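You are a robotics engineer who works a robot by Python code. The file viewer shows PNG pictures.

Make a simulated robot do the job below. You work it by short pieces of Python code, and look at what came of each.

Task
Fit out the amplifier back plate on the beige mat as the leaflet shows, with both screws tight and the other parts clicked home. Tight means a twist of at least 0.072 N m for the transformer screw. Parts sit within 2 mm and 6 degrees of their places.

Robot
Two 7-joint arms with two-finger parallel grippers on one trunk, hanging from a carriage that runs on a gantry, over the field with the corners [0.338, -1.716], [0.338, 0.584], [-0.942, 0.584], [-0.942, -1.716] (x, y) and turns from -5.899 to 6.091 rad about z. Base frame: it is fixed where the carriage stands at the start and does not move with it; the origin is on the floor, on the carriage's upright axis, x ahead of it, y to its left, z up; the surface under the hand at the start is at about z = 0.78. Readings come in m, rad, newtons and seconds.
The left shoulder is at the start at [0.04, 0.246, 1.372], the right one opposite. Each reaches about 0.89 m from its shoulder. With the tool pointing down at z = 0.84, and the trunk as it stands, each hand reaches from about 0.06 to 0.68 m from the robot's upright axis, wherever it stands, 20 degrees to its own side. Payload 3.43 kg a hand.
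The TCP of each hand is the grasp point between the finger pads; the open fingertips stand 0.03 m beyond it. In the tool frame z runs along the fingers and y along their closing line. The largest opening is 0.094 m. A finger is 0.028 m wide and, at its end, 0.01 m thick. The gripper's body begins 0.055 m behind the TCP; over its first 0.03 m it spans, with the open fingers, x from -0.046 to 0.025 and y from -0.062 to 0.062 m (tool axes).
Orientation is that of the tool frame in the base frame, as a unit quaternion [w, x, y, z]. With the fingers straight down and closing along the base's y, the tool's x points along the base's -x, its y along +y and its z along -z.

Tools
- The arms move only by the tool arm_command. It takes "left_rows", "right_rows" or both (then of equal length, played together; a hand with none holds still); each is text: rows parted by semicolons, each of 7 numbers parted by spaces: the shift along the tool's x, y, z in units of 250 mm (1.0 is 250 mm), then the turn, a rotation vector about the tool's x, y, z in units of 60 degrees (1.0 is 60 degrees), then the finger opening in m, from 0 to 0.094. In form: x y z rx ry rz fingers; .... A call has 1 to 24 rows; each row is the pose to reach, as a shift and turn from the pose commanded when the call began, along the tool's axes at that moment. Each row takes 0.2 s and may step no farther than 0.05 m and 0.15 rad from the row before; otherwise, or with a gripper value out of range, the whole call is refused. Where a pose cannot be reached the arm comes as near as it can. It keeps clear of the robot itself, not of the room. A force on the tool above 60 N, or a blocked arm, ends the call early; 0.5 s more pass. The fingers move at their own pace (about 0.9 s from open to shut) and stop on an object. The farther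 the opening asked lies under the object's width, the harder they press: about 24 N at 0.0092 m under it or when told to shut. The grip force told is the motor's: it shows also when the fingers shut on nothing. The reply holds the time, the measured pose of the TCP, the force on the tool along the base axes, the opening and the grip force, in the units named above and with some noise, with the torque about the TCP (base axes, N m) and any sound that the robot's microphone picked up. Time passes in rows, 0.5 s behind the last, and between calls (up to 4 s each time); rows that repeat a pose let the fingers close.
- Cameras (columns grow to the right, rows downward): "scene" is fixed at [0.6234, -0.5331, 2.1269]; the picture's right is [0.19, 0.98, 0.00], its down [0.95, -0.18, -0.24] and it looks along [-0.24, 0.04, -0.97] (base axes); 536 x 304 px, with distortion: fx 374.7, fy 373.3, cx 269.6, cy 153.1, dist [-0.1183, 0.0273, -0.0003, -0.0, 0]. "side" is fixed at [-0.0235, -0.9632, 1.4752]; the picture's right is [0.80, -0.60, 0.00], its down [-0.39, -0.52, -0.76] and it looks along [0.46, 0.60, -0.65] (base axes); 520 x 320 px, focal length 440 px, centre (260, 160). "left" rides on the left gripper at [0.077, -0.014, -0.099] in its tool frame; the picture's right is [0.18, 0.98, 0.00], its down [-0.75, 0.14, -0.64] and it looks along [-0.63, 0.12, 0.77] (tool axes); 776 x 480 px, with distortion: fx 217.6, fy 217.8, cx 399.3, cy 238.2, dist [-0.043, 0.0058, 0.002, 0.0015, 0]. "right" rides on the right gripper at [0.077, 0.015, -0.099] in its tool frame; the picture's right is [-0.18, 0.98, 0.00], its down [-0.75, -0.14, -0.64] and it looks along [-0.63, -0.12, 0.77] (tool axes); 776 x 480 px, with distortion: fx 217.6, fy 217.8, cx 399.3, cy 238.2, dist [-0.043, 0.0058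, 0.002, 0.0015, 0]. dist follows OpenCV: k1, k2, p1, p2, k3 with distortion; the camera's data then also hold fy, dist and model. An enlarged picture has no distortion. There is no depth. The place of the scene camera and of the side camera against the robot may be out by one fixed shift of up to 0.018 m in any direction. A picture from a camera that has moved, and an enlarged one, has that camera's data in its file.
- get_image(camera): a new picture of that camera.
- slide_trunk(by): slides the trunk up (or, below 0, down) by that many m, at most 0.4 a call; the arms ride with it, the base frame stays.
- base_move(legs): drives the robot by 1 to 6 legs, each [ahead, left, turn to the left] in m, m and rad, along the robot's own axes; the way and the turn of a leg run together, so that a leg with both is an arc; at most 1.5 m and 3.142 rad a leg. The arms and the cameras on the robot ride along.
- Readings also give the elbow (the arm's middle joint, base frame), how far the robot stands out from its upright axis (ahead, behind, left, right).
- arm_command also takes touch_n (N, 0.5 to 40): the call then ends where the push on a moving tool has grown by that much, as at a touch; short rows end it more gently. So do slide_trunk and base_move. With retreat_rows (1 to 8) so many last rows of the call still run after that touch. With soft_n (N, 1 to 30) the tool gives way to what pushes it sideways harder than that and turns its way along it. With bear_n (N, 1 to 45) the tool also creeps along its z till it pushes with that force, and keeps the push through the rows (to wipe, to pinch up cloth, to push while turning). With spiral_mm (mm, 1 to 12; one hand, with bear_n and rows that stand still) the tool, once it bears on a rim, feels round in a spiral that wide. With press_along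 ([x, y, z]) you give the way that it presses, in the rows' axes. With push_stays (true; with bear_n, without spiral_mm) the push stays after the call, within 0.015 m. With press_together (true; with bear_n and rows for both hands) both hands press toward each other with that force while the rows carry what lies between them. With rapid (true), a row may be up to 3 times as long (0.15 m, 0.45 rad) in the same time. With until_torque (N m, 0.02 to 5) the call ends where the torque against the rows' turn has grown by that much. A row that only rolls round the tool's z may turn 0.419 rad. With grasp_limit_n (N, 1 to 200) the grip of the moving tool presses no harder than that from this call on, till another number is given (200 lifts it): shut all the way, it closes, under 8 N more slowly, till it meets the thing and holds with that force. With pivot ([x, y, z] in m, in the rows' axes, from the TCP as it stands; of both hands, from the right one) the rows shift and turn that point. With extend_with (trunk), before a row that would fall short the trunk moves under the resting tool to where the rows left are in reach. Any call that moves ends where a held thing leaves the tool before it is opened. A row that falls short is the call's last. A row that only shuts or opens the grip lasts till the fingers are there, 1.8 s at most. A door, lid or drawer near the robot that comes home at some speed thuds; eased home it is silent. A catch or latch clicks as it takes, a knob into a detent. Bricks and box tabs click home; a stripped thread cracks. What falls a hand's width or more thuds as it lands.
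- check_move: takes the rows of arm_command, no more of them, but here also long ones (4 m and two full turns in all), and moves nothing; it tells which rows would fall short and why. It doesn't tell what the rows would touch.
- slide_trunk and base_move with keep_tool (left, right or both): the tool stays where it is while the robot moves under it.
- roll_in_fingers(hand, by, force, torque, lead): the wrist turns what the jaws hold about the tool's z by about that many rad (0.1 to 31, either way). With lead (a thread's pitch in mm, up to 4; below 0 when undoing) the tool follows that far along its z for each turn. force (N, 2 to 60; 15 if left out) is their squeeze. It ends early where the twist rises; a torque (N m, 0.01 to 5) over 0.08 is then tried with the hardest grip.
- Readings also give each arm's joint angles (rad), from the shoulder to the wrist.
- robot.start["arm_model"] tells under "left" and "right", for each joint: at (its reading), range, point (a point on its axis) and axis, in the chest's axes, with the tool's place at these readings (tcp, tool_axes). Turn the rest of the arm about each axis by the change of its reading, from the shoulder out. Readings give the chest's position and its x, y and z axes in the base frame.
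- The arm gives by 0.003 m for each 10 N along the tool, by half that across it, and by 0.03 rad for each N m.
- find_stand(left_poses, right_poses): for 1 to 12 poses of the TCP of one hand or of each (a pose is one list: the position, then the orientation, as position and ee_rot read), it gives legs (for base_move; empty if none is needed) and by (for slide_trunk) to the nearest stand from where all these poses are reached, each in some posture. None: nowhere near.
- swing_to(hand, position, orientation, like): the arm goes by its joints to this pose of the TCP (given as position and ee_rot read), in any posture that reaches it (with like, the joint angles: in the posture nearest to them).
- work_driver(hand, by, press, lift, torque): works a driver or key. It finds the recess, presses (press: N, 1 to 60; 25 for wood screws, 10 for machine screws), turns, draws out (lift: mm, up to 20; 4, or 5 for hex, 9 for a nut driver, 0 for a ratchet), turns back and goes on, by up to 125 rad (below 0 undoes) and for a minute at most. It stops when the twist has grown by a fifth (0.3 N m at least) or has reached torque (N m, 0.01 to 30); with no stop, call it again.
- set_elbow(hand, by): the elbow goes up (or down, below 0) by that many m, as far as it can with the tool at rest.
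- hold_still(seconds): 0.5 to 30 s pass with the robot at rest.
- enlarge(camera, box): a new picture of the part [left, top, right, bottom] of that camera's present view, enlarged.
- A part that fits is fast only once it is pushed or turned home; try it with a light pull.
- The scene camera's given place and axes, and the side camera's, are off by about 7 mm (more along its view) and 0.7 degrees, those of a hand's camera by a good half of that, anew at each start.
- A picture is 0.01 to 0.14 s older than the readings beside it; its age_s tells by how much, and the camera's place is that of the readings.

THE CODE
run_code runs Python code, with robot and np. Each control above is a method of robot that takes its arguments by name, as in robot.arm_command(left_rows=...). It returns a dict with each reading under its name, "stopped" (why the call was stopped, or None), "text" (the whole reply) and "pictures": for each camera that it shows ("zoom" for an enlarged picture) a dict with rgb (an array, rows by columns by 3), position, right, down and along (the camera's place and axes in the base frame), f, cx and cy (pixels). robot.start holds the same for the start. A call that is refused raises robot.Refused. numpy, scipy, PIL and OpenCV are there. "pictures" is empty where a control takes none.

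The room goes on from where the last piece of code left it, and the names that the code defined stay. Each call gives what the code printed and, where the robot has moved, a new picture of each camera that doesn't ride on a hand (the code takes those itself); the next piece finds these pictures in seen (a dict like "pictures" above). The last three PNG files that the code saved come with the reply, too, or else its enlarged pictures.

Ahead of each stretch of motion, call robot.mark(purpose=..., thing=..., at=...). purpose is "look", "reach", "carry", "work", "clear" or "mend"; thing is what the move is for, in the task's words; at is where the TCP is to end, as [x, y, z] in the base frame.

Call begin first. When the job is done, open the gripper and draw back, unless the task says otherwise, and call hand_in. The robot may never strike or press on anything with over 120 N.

Request:
begin()

```text
The code runs in /workdir/runs/start0.
time: 0.0
left_position: [0.4615, -0.0322, 1.0062]
left_ee_rot: [0.001, 0.001, 1.0, 0.0]
left_wrist_force: [-0.5, -1.0, -0.5]
left_wrist_torque: [0.0, 0.02, 0.02]
left_grip_width: 0.094
left_grip_force: 0.0
left_joint angles: [0.379, -0.187, -0.616, 1.583, 0.173, -2.004, 0.478]
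left_elbow: [0.1829, 0.1672, 1.0749]
right_position: [0.3809, -0.5218, 1.0892]
right_ee_rot: [-0.001, 0.001, 1.0, 0.001]
right_wrist_force: [0.1, 0.1, 0.1]
right_wrist_torque: [-0.01, -0.01, -0.01]
right_grip_width: 0.0936
right_grip_force: 0.2
right_joint angles: [-0.485, 1.836, 0.223, 1.84, -1.244, 0.154, 1.958]
right_elbow: [0.1131, -0.5725, 1.4442]
trunk travel left (down, up): [-0.605, 0.176]
robot x, y, heading: [-0.0025, 0.0008, 0.001]
stands out: [0.514, 0.094, 0.313, 0.645]
chest position: [-0.0005, 0.0003, 1.3717]
chest axes: [[1.0, 0.0, 0.0], [0.0, 1.0, 0.0], [0.0, 0.0, 1.0]]
at 0 s; pictures: scene, side
```

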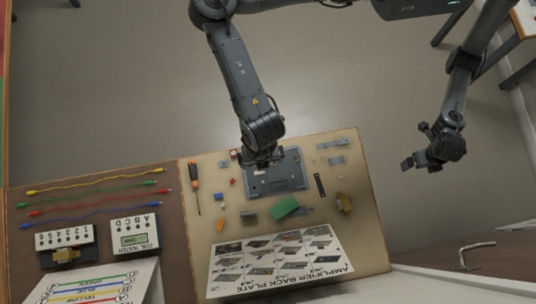

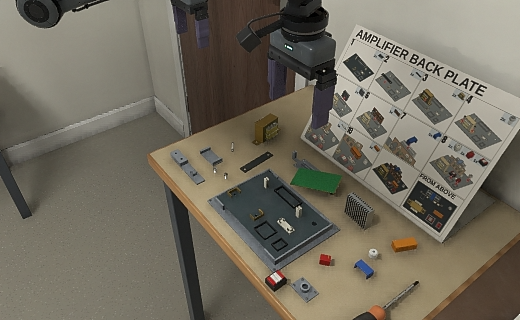

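```python
from PIL import Image
import cv2
print(robot.start.keys())
def save(p,name,scale=1):
    im=Image.fromarray(np.asarray(p['rgb']).astype(np.uint8))
    if scale!=1: im=im.resize((int(im.width*scale),int(im.height*scale)),Image.LANCZOS)
    im.save(name); return im
r=robot.enlarge(camera='side',box=[300,20,520,250])
print(r['text']); z=r['pictures']['zoom']; print({k:(v if k!='rgb' else v.shape) for k,v in z.items()})
save(z,'a.png')
r=robot.get_image(camera='left'); print(r['text']); save(r['pictures']['left'],'b.png')
r=robot.get_image(camera='right'); save(r['pictures']['right'],'c.png')
print(robot.start['arm_model'])
```

```text
dict_keys(['stopped', 'text', 'time', 'left_position', 'left_ee_rot', 'left_wrist_force', 'left_wrist_torque', 'left_grip_width', 'left_grip_force', 'left_joint angles', 'left_elbow', 'right_position', 'right_ee_rot', 'right_wrist_force', 'right_wrist_torque', 'right_grip_width', 'right_grip_force', 'right_joint angles', 'right_elbow', 'trunk travel left (down, up)', 'robot x, y, heading', 'stands out', 'chest position', 'chest axes', 'pictures', 'arm_model'])
1.39 times; it has an f, cx and cy of its own
{'position': array([-0.0235, -0.9632,  1.4752]), 'right': array([ 0.7976, -0.6032,  0.    ]), 'down': array([-0.3931, -0.5199, -0.7584]), 'along': array([ 0.4574,  0.6049, -0.6518]), 'f': 611.6, 'cx': 158.3, 'cy': 194.8, 'age_s': 0.089, 'rgb': (320, 520, 3)}
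taken
{'left': {'at': [0.37804, -0.18692, -0.61628, 1.58319, 0.17366, -2.00277, 0.47909], 'range': [[-1.15192, 2.96706], [-0.40143, 2.56563], [-2.56563, 2.56563], [0.03491, 2.51327], [-1.46608, 1.46608], [-2.00713, 2.00713], [-3.00197, 3.00197]], 'point': [[0.04, 0.1732, 0.0], [0.04, 0.2462, 0.0], [0.0769, 0.2273, -0.0928], [0.1854, 0.1654, -0.2968], [0.3991, -0.0007, -0.2085], [0.4621, -0.0334, -0.1757], [0.4621, -0.0334, -0.2307]], 'axis': [[0.0, -1.0, 0.0], [0.9294, 0.0, 0.3691], [-0.3627, 0.1859, 0.9132], [-0.5931, -0.8019, -0.0723], [-0.3716, 0.193, 0.9081], [-0.4608, -0.8875, 0.0], [0.0, 0.0, 1.0]], 'slides': [False, False, False, False, False, False, False], 'tcp': [0.4621, -0.0334, -0.3657], 'tool_axes': [[-1.0, -0.0001, 0.0], [-0.0001, 1.0, 0.0], [0.0, 0.0, -1.0]]}, 'right': {'at': [-0.48485, 1.83696, 0.22393, 1.83923, -1.24407, 0.15429, 1.95896], 'range': [[-1.15192, 2.96706], [-0.40143, 2.56563], [-2.56563, 2.56563], [0.03491, 2.51327], [-1.46608, 1.46608], [-2.00713, 2.00713], [-3.00197, 3.00197]], 'point': [[0.04, -0.1732, 0.0], [0.04, -0.2462, 0.0], [0.0525, -0.3442, 0.0237], [0.1116, -0.5712, 0.0706], [0.3768, -0.5115, -0.0144], [0.3813, -0.5226, -0.0916], [0.3813, -0.5226, -0.1466]], 'axis': [[0.0, -1.0, 0.0], [-0.8847, 0.0, 0.4661], [0.1226, -0.9648, 0.2327], [0.242, 0.2564, 0.9358], [0.3734, -0.9148, 0.1541], [0.9258, 0.3779, 0.0], [0.0001, -0.0003, -1.0]], 'slides': [False, False, False, False, False, False, False], 'tcp': [0.3813, -0.5227, -0.2816], 'tool_axes': [[-1.0, 0.0006, -0.0001], [0.0006, 1.0, -0.0003], [0.0001, -0.0003, -1.0]]}}
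at 0 s; pictures: a.png, b.png, c.png
```

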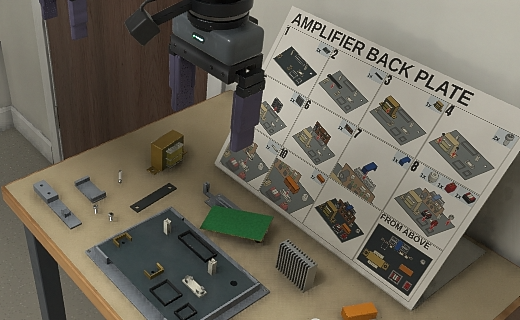

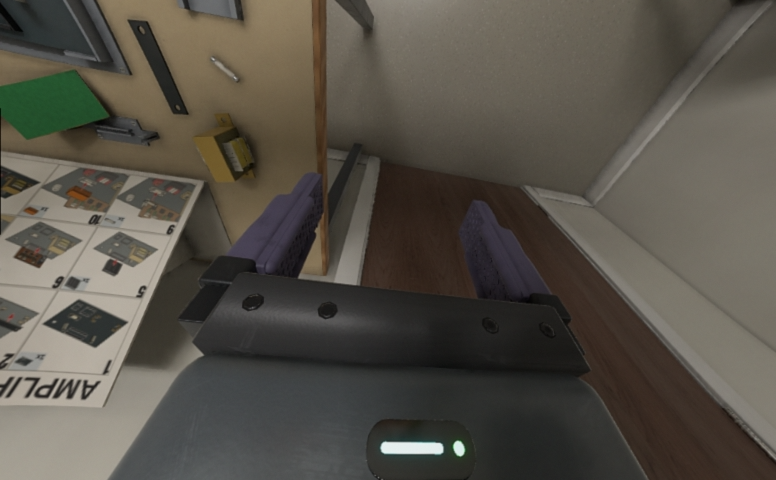

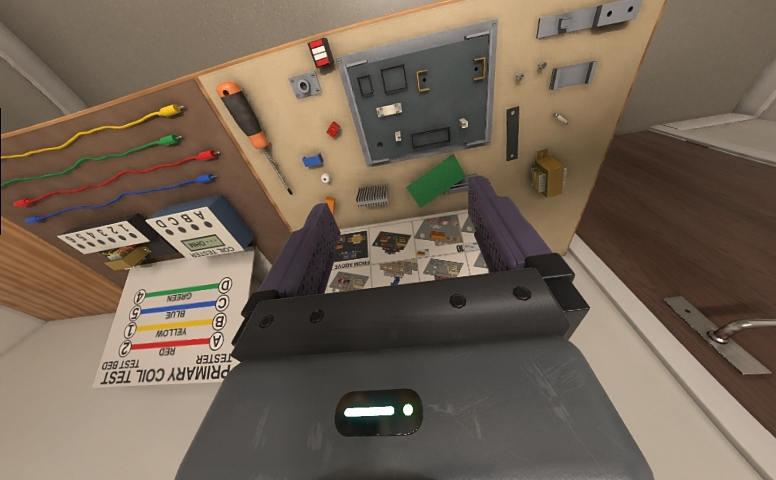

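```python
def zoom(cam,box,name=None,scale=1):
    r=robot.enlarge(camera=cam,box=[float(b) for b in box]); z=r['pictures']['zoom']
    if name: save(z,name,scale)
    return z
z1=zoom('side',[335,40,422,93],'a.png',2)
z2=zoom('side',[400,70,487,123],'b.png',2)
z3=zoom('side',[433,95,520,148],'c.png',2)
print(z1['f'])
```

```text
2627.5
at 0 s; pictures: a.png, b.png, c.png
```

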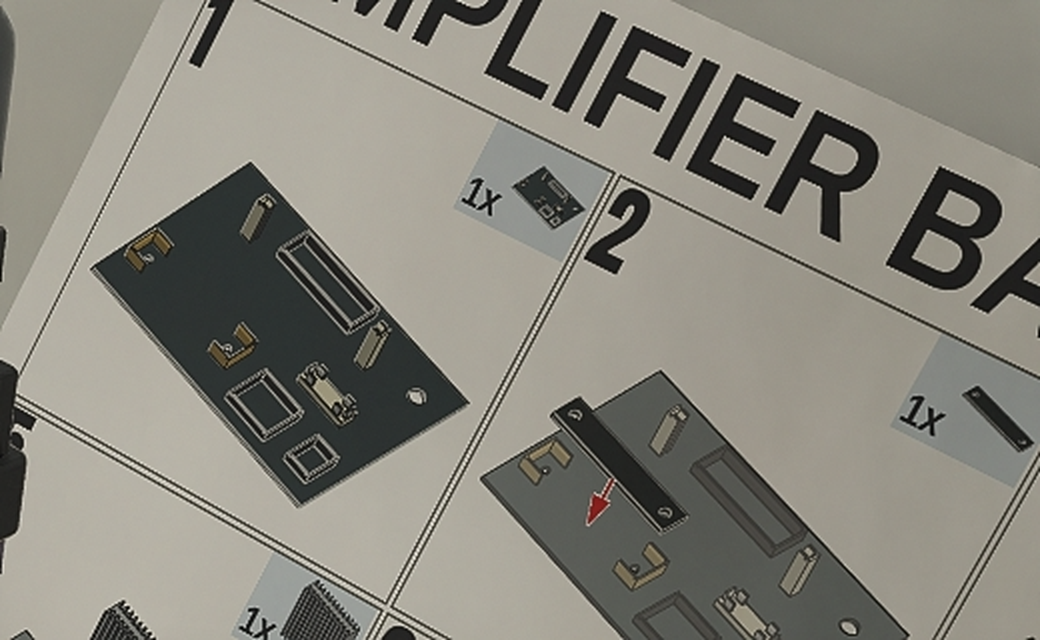

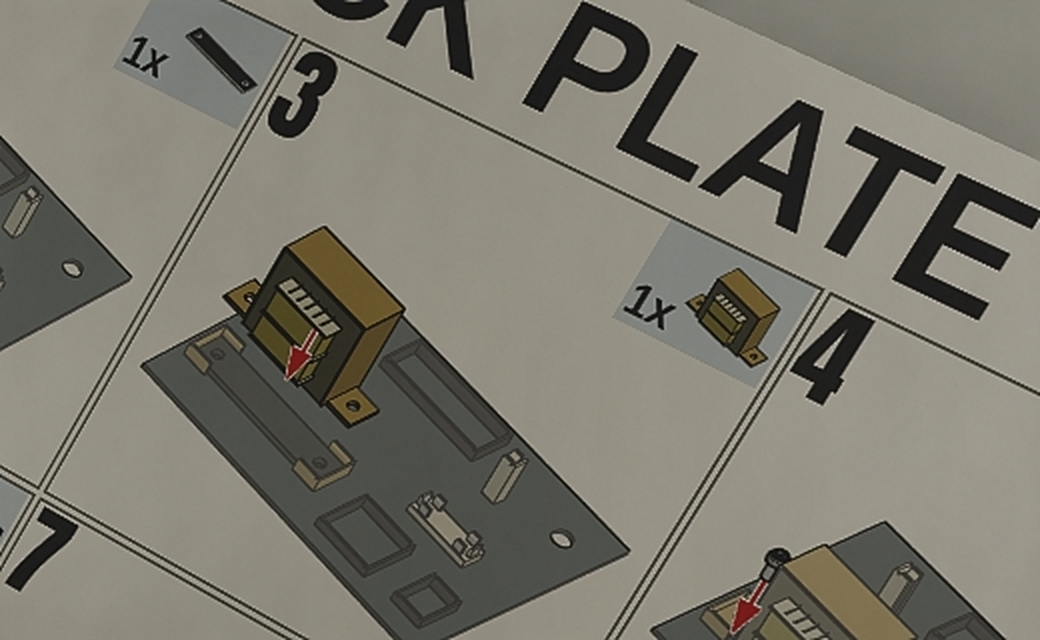

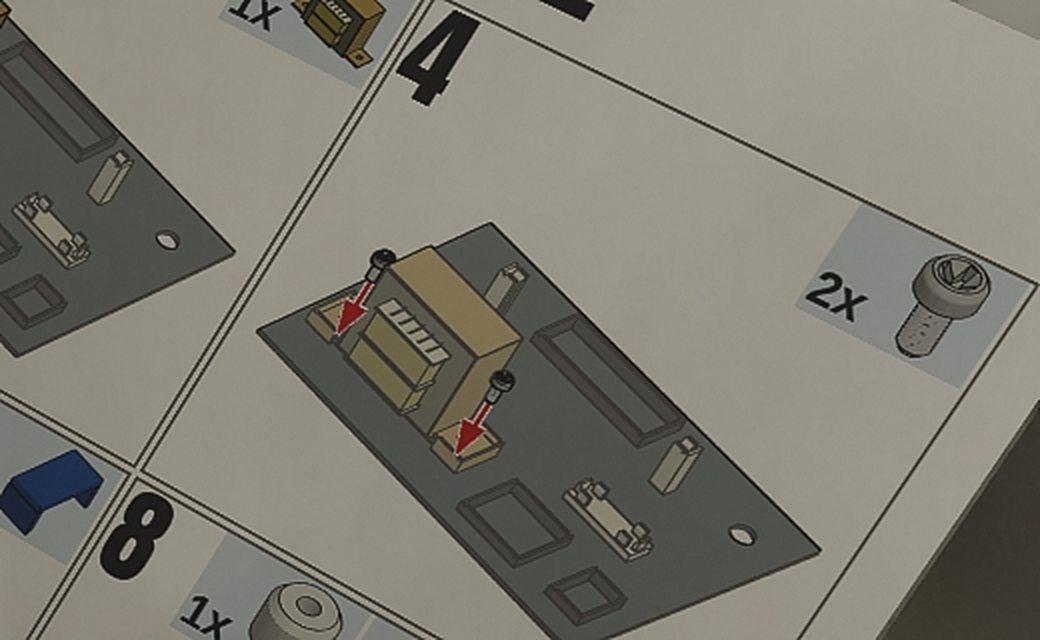

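```python
z1=zoom('side',[320,80,407,133],'a.png',2)
z2=zoom('side',[365,112,452,165],'b.png',2)
z3=zoom('side',[415,132,502,185+8],'c.png',2)
```

```text
at 0 s; pictures: a.png, b.png, c.png
```

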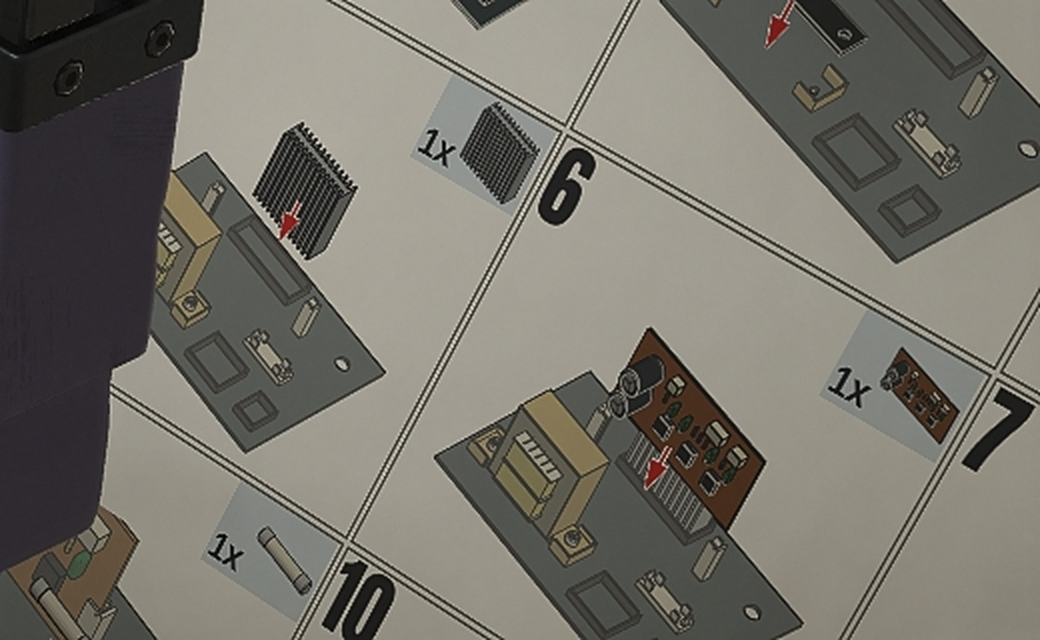

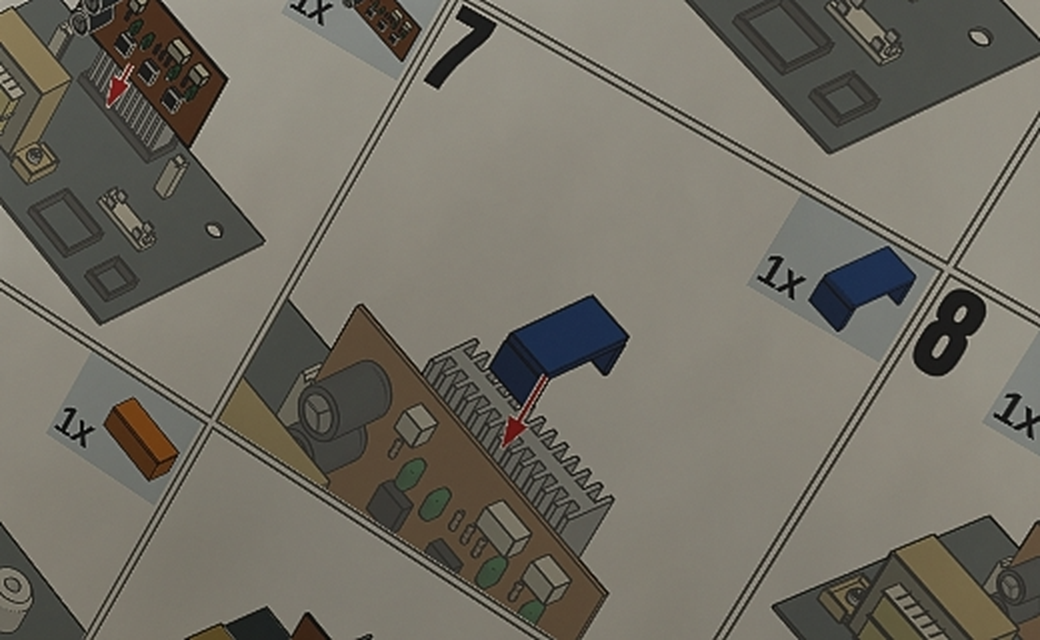

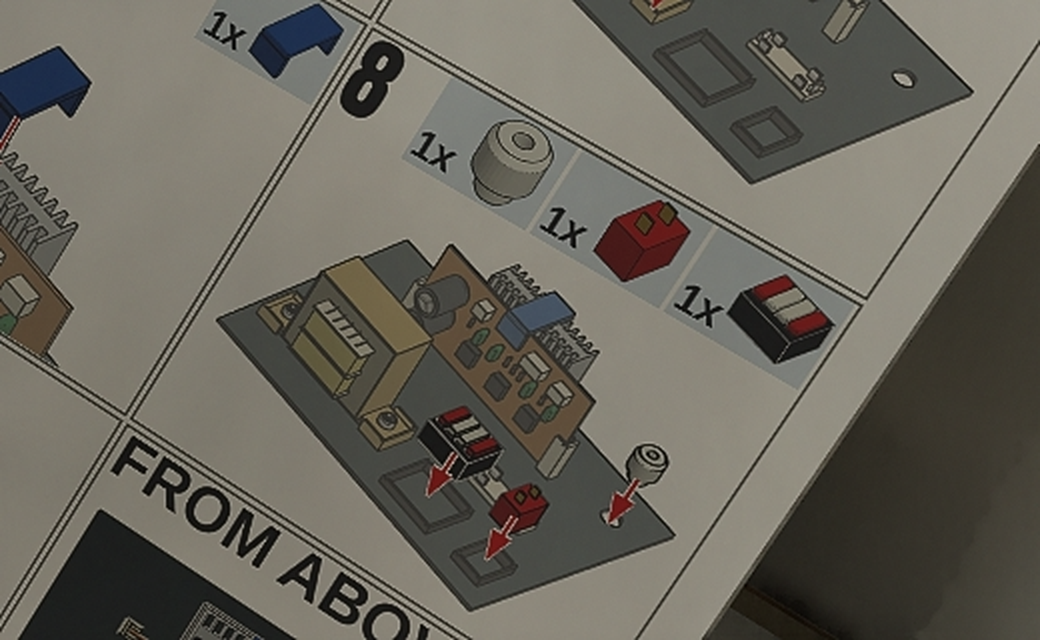

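```python
z1=zoom('side',[303,118,390,176],'a.png',2)
z2=zoom('side',[350,150,437,205],'b.png',2)
z3=zoom('side',[390,175,477,238],'c.png',2)
```

```text
at 0 s; pictures: a.png, b.png, c.png
```

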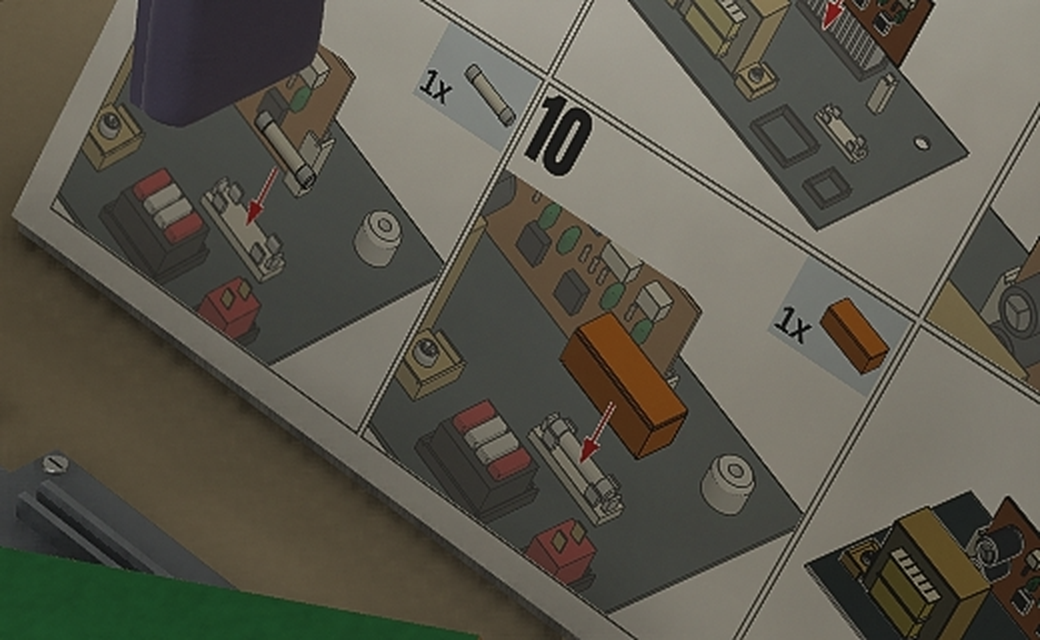

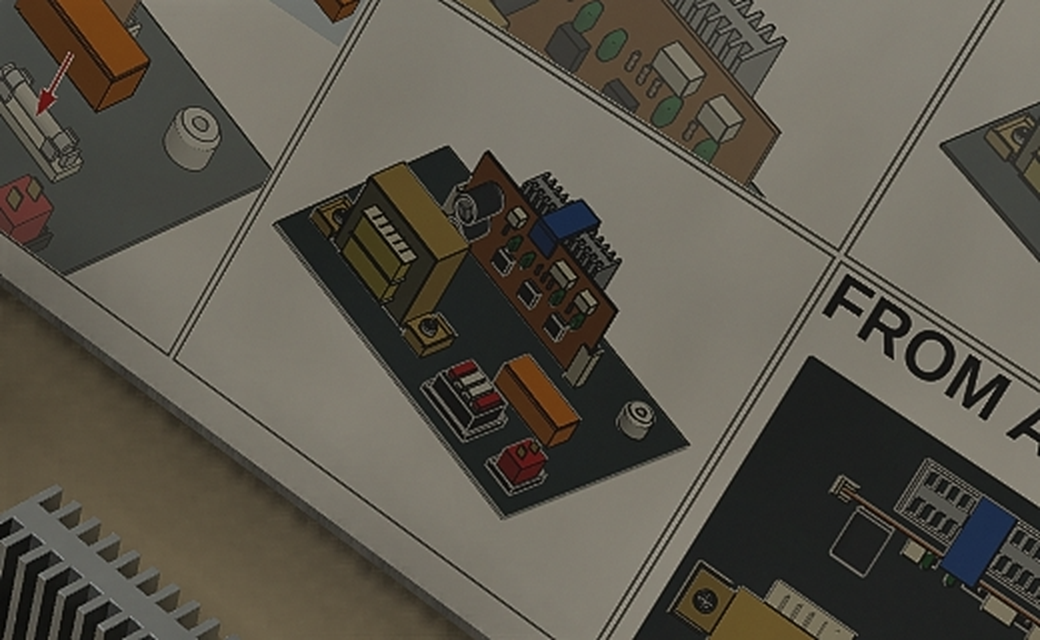

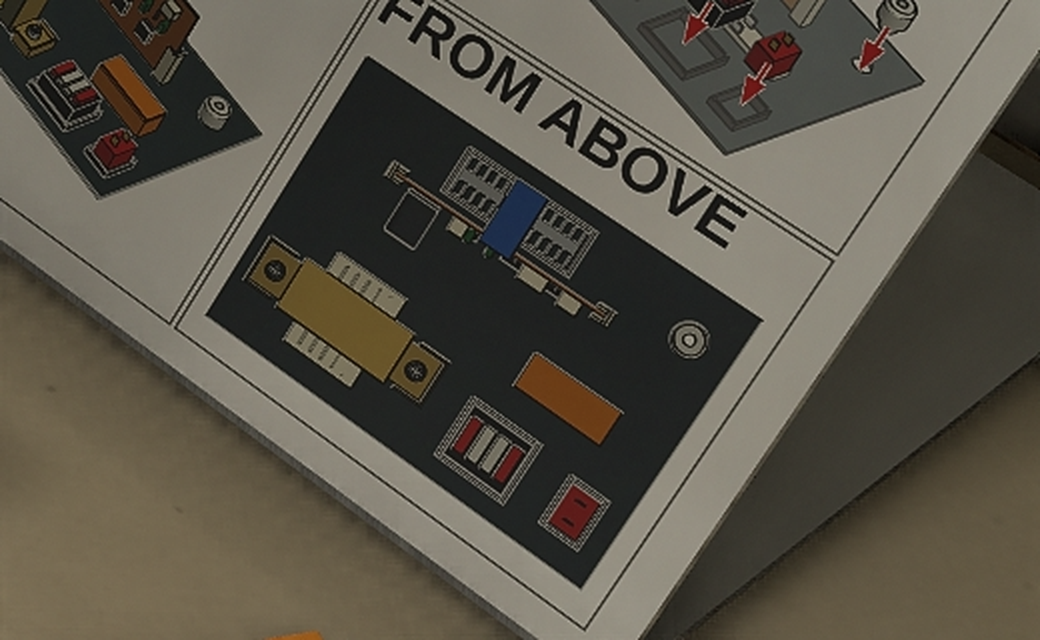

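```python
z1=zoom('side',[165,135,252,190],'a.png',2)
z2=zoom('side',[225,110,312,175],'b.png',2)
z3=zoom('side',[280,145,367,200],'c.png',2)
```

```text
at 0 s; pictures: a.png, b.png, c.png
```

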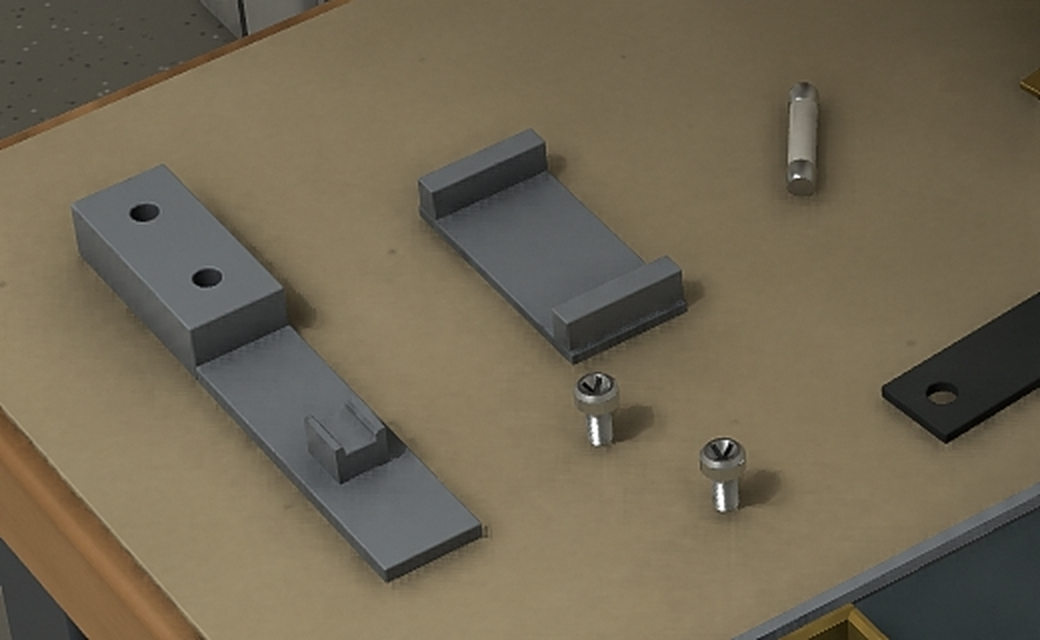

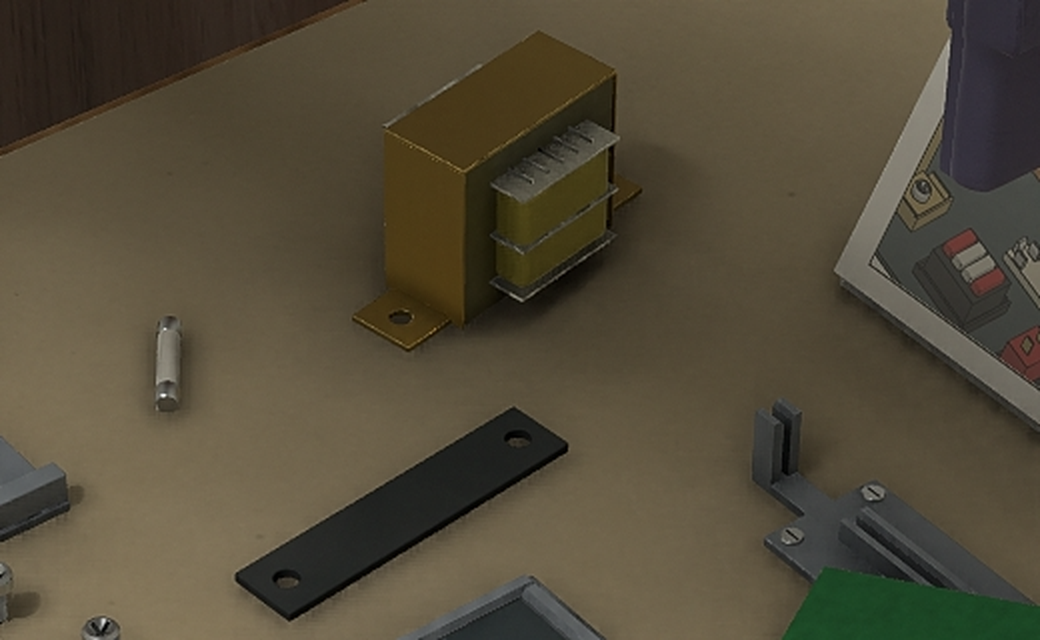

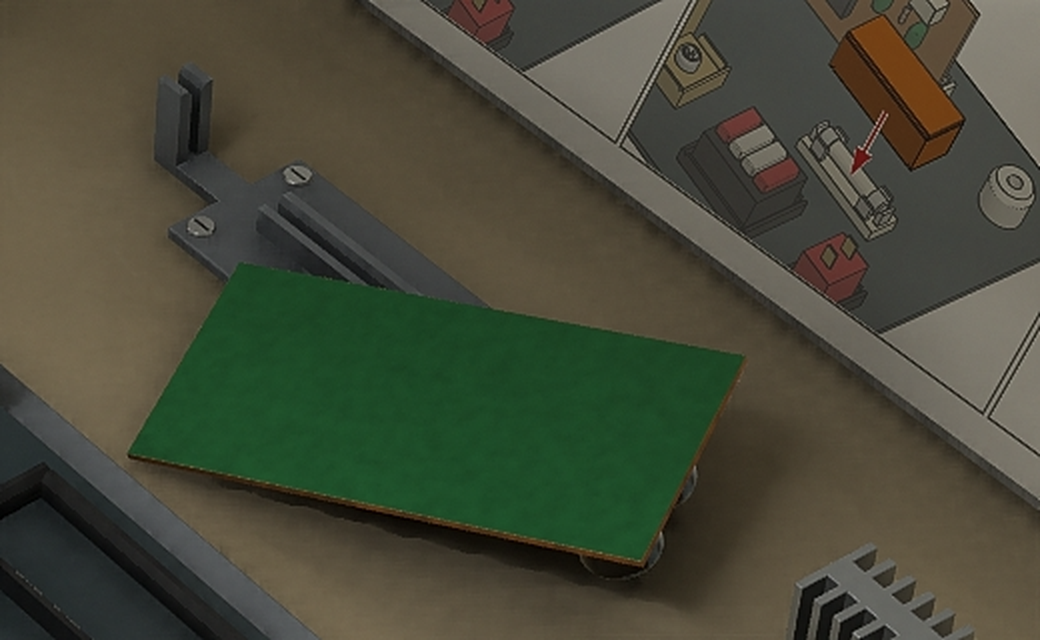

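```python
z1=zoom('side',[200,165,350,270],'a.png',2)
z2=zoom('side',[260,245,347,305],'b.png',2)
z3=zoom('side',[335,190,430,285],'c.png',2)
```

```text
at 0 s; pictures: a.png, b.png, c.png
```

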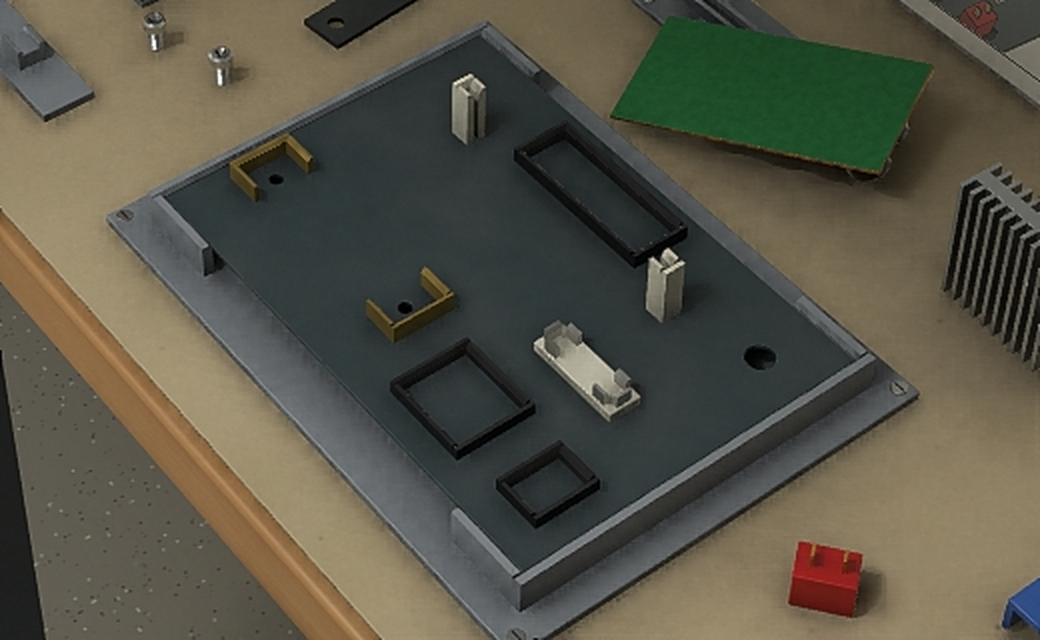

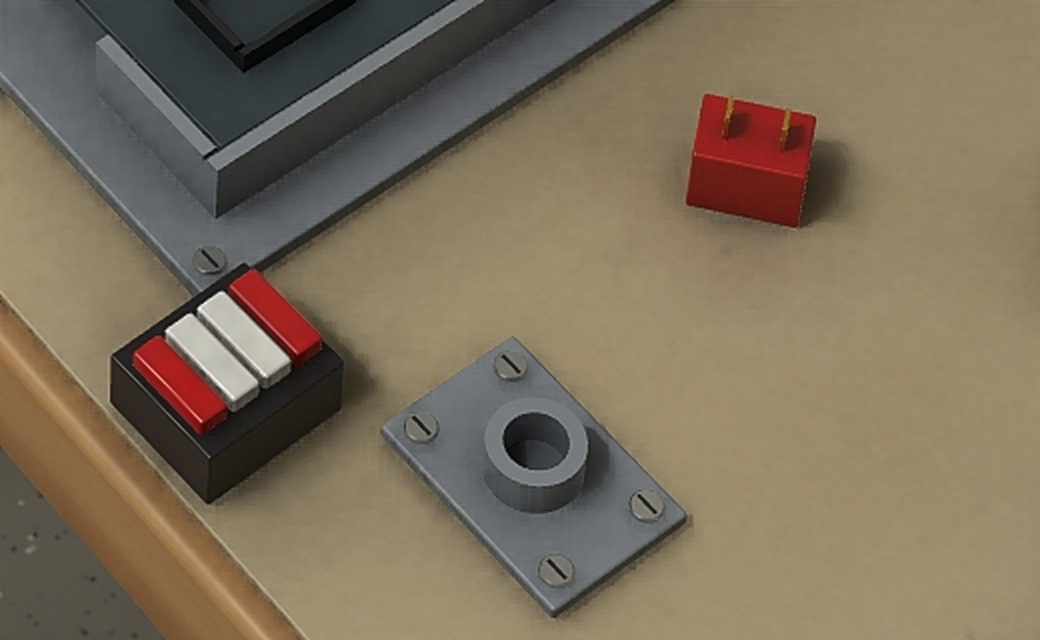

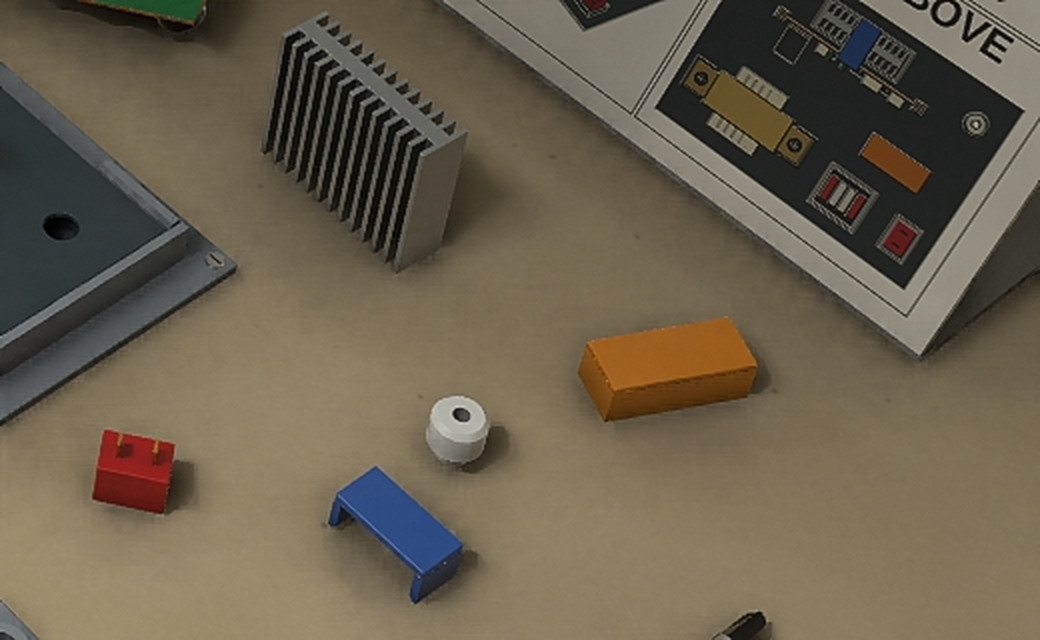

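```python
z1=zoom('scene',[180,135,270,190],'a.png',2)
z2=zoom('scene',[180,180,270,235],'b.png',2)
z3=zoom('scene',[235,140,325,205],'c.png',2)
```

```text
at 0 s; pictures: a.png, b.png, c.png
```

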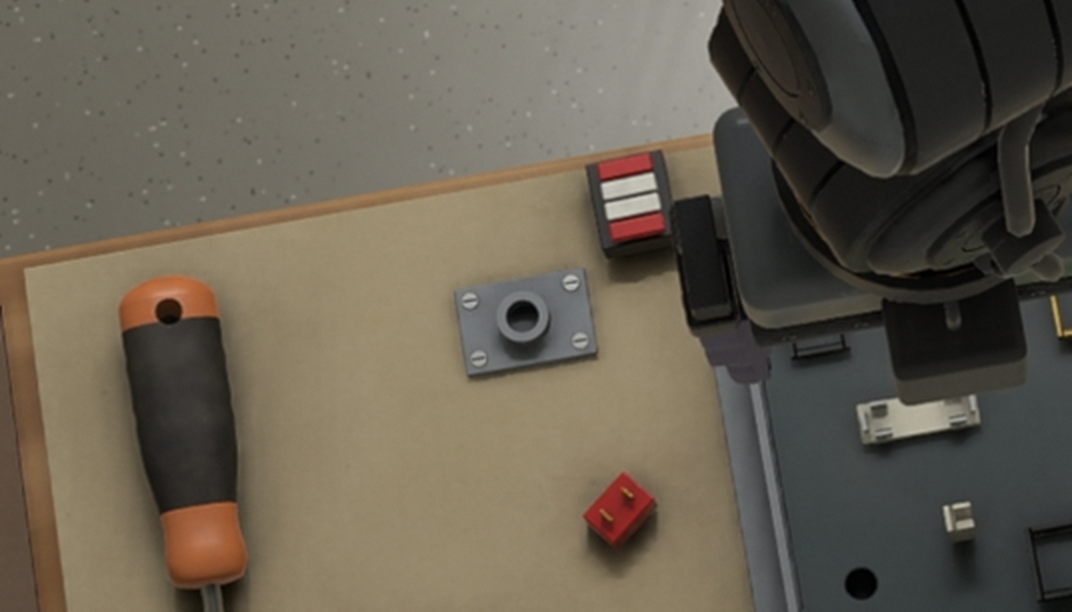

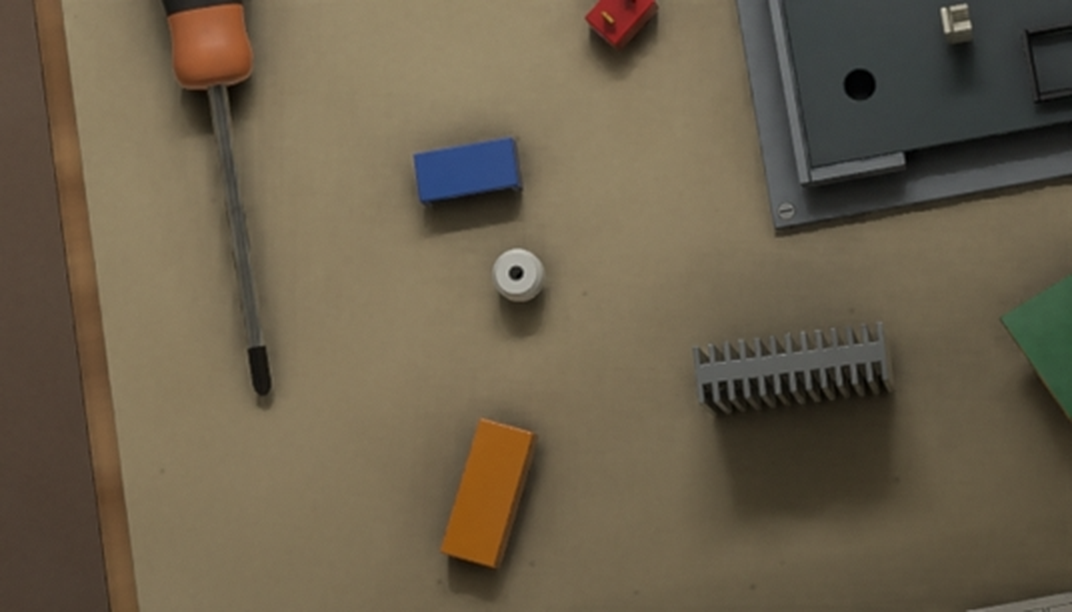

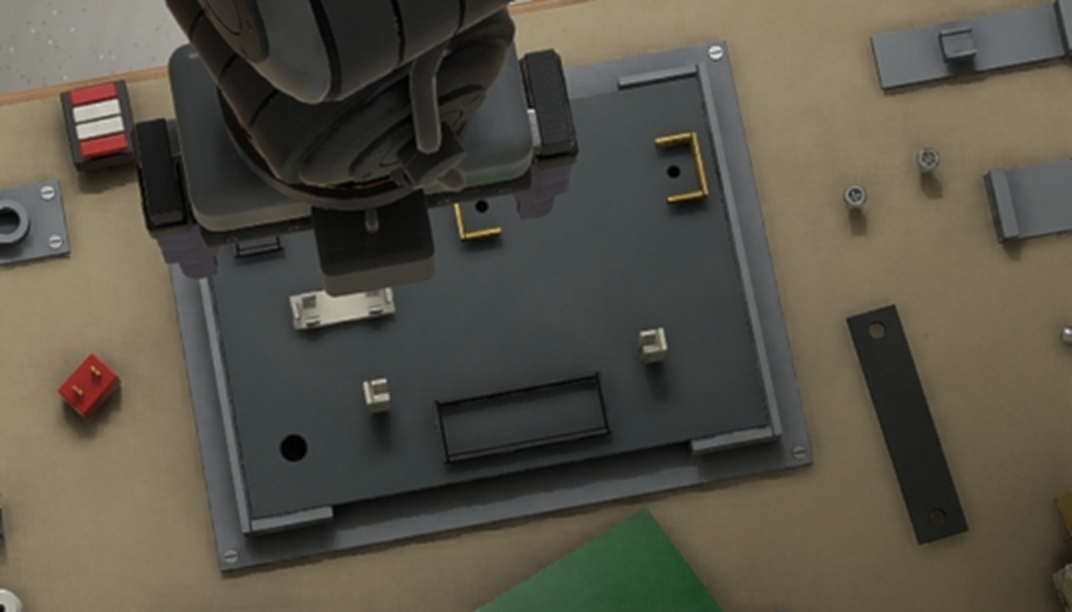

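```python
z1=zoom('scene',[290,130,380,185],'a.png',2)
z2=zoom('scene',[265,170,360,225],'b.png',2)
z3=zoom('side',[340,265,430,320],'c.png',2)
```

```text
at 0 s; pictures: a.png, b.png, c.png
```

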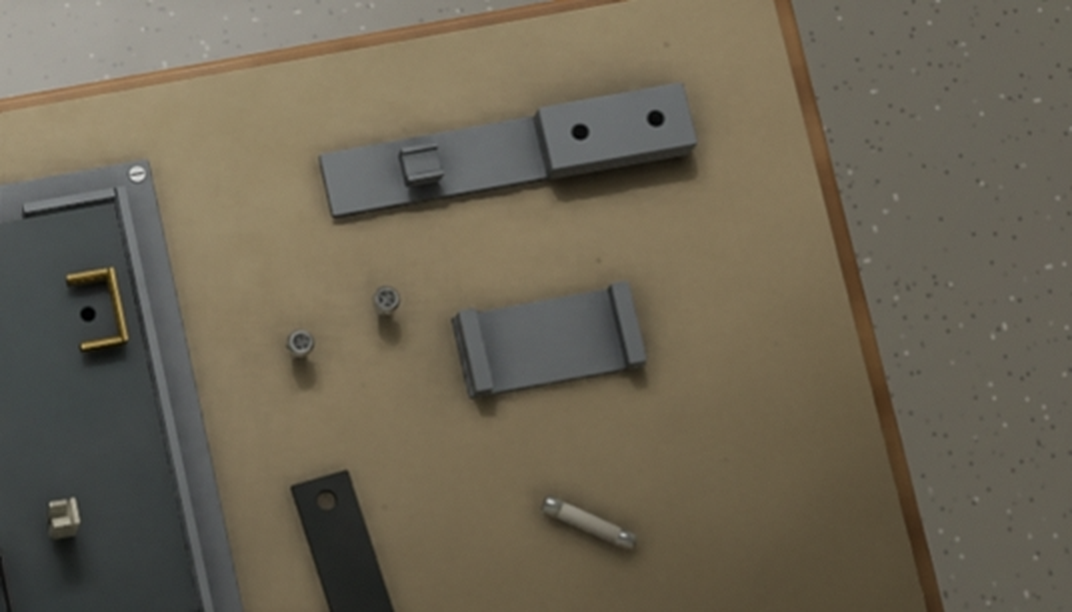

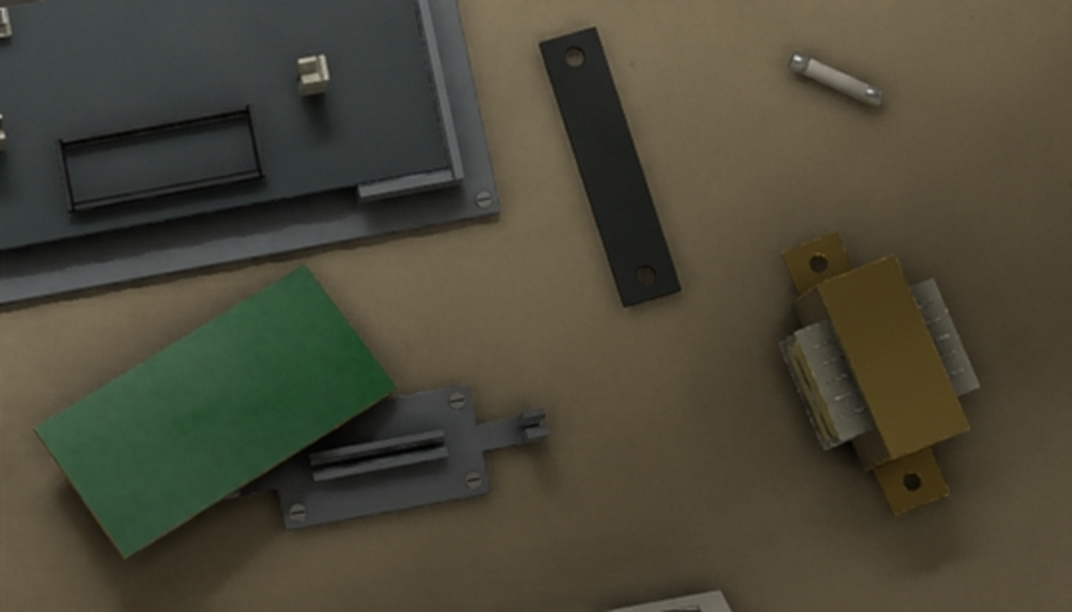

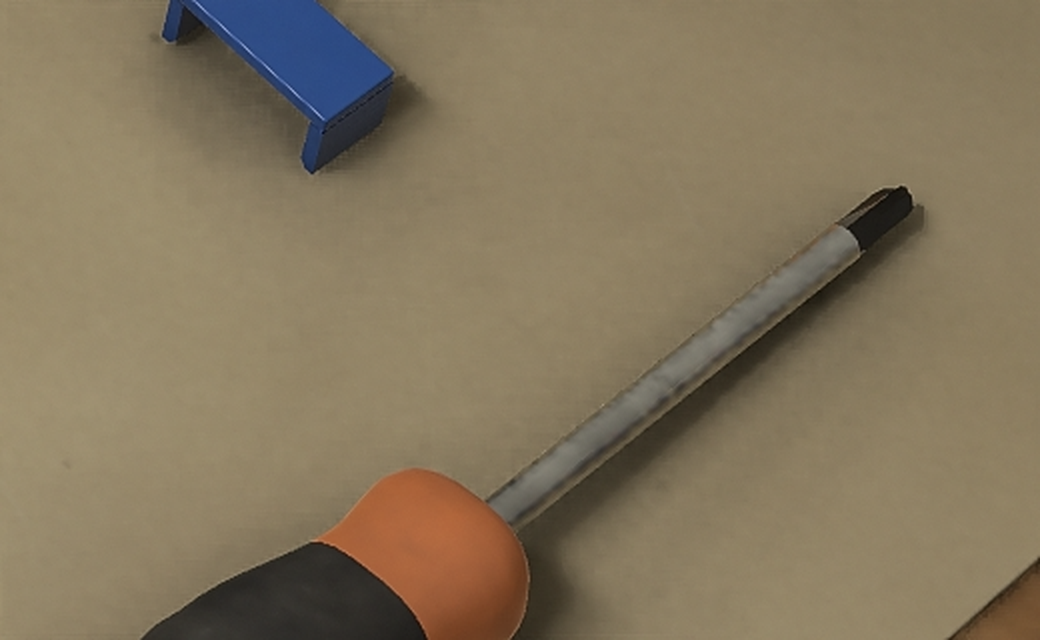

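```python
from scipy.spatial.transform import Rotation as Rot
import pickle
np.set_printoptions(precision=4,suppress=True,linewidth=160)
r=robot.enlarge(camera='right',box=[330,10,510,175]); print(r.keys()); print(r['text'])
z=r['pictures']['zoom']; print({k:(v if k!='rgb' else v.shape) for k,v in z.items()}); save(z,'a.png',1.5)
r=robot.enlarge(camera='right',box=[490,0,650,200]); z=r['pictures']['zoom']; print({k:(v if k!='rgb' else v.shape) for k,v in z.items()}); save(z,'b.png',1.5)
r=robot.enlarge(camera='left',box=[0,60,165,160]); z=r['pictures']['zoom']; print({k:(v if k!='rgb' else v.shape) for k,v in z.items()}); save(z,'c.png',1.5)
print([m for m in dir(robot) if not m.startswith('_')])
```

```text
dict_keys(['stopped', 'text', '2.70 times; it has an f, cx and cy of its own', 'pictures'])
2.70 times; it has an f, cx and cy of its own
{'position': array([ 0.3036, -0.5077,  1.1888]), 'right': array([0.183 , 0.9831, 0.0006]), 'down': array([ 0.7536, -0.1407,  0.642 ]), 'along': array([ 0.6313, -0.117 , -0.7667]), 'f': 586.6, 'cx': 329.9, 'cy': 652.1, 'age_s': 0.071, 'rgb': (481, 776, 3)}
{'position': array([ 0.3036, -0.5077,  1.1888]), 'right': array([0.183 , 0.9831, 0.0006]), 'down': array([ 0.7536, -0.1407,  0.642 ]), 'along': array([ 0.6313, -0.117 , -0.7667]), 'f': 473.9, 'cx': -6.4, 'cy': 564.8, 'age_s': 0.071, 'rgb': (481, 776, 3)}
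{'position': array([ 0.3841, -0.0479,  1.1059]), 'right': array([-0.1838,  0.983 ,  0.001 ]), 'down': array([0.7544, 0.1403, 0.6412]), 'along': array([ 0.6301,  0.1186, -0.7673]), 'f': 891.3, 'cx': 1793.5, 'cy': 813.9, 'age_s': 0.076, 'rgb': (481, 776, 3)}
['Refused', 'start']
at 0 s; pictures: a.png, b.png, c.png
```

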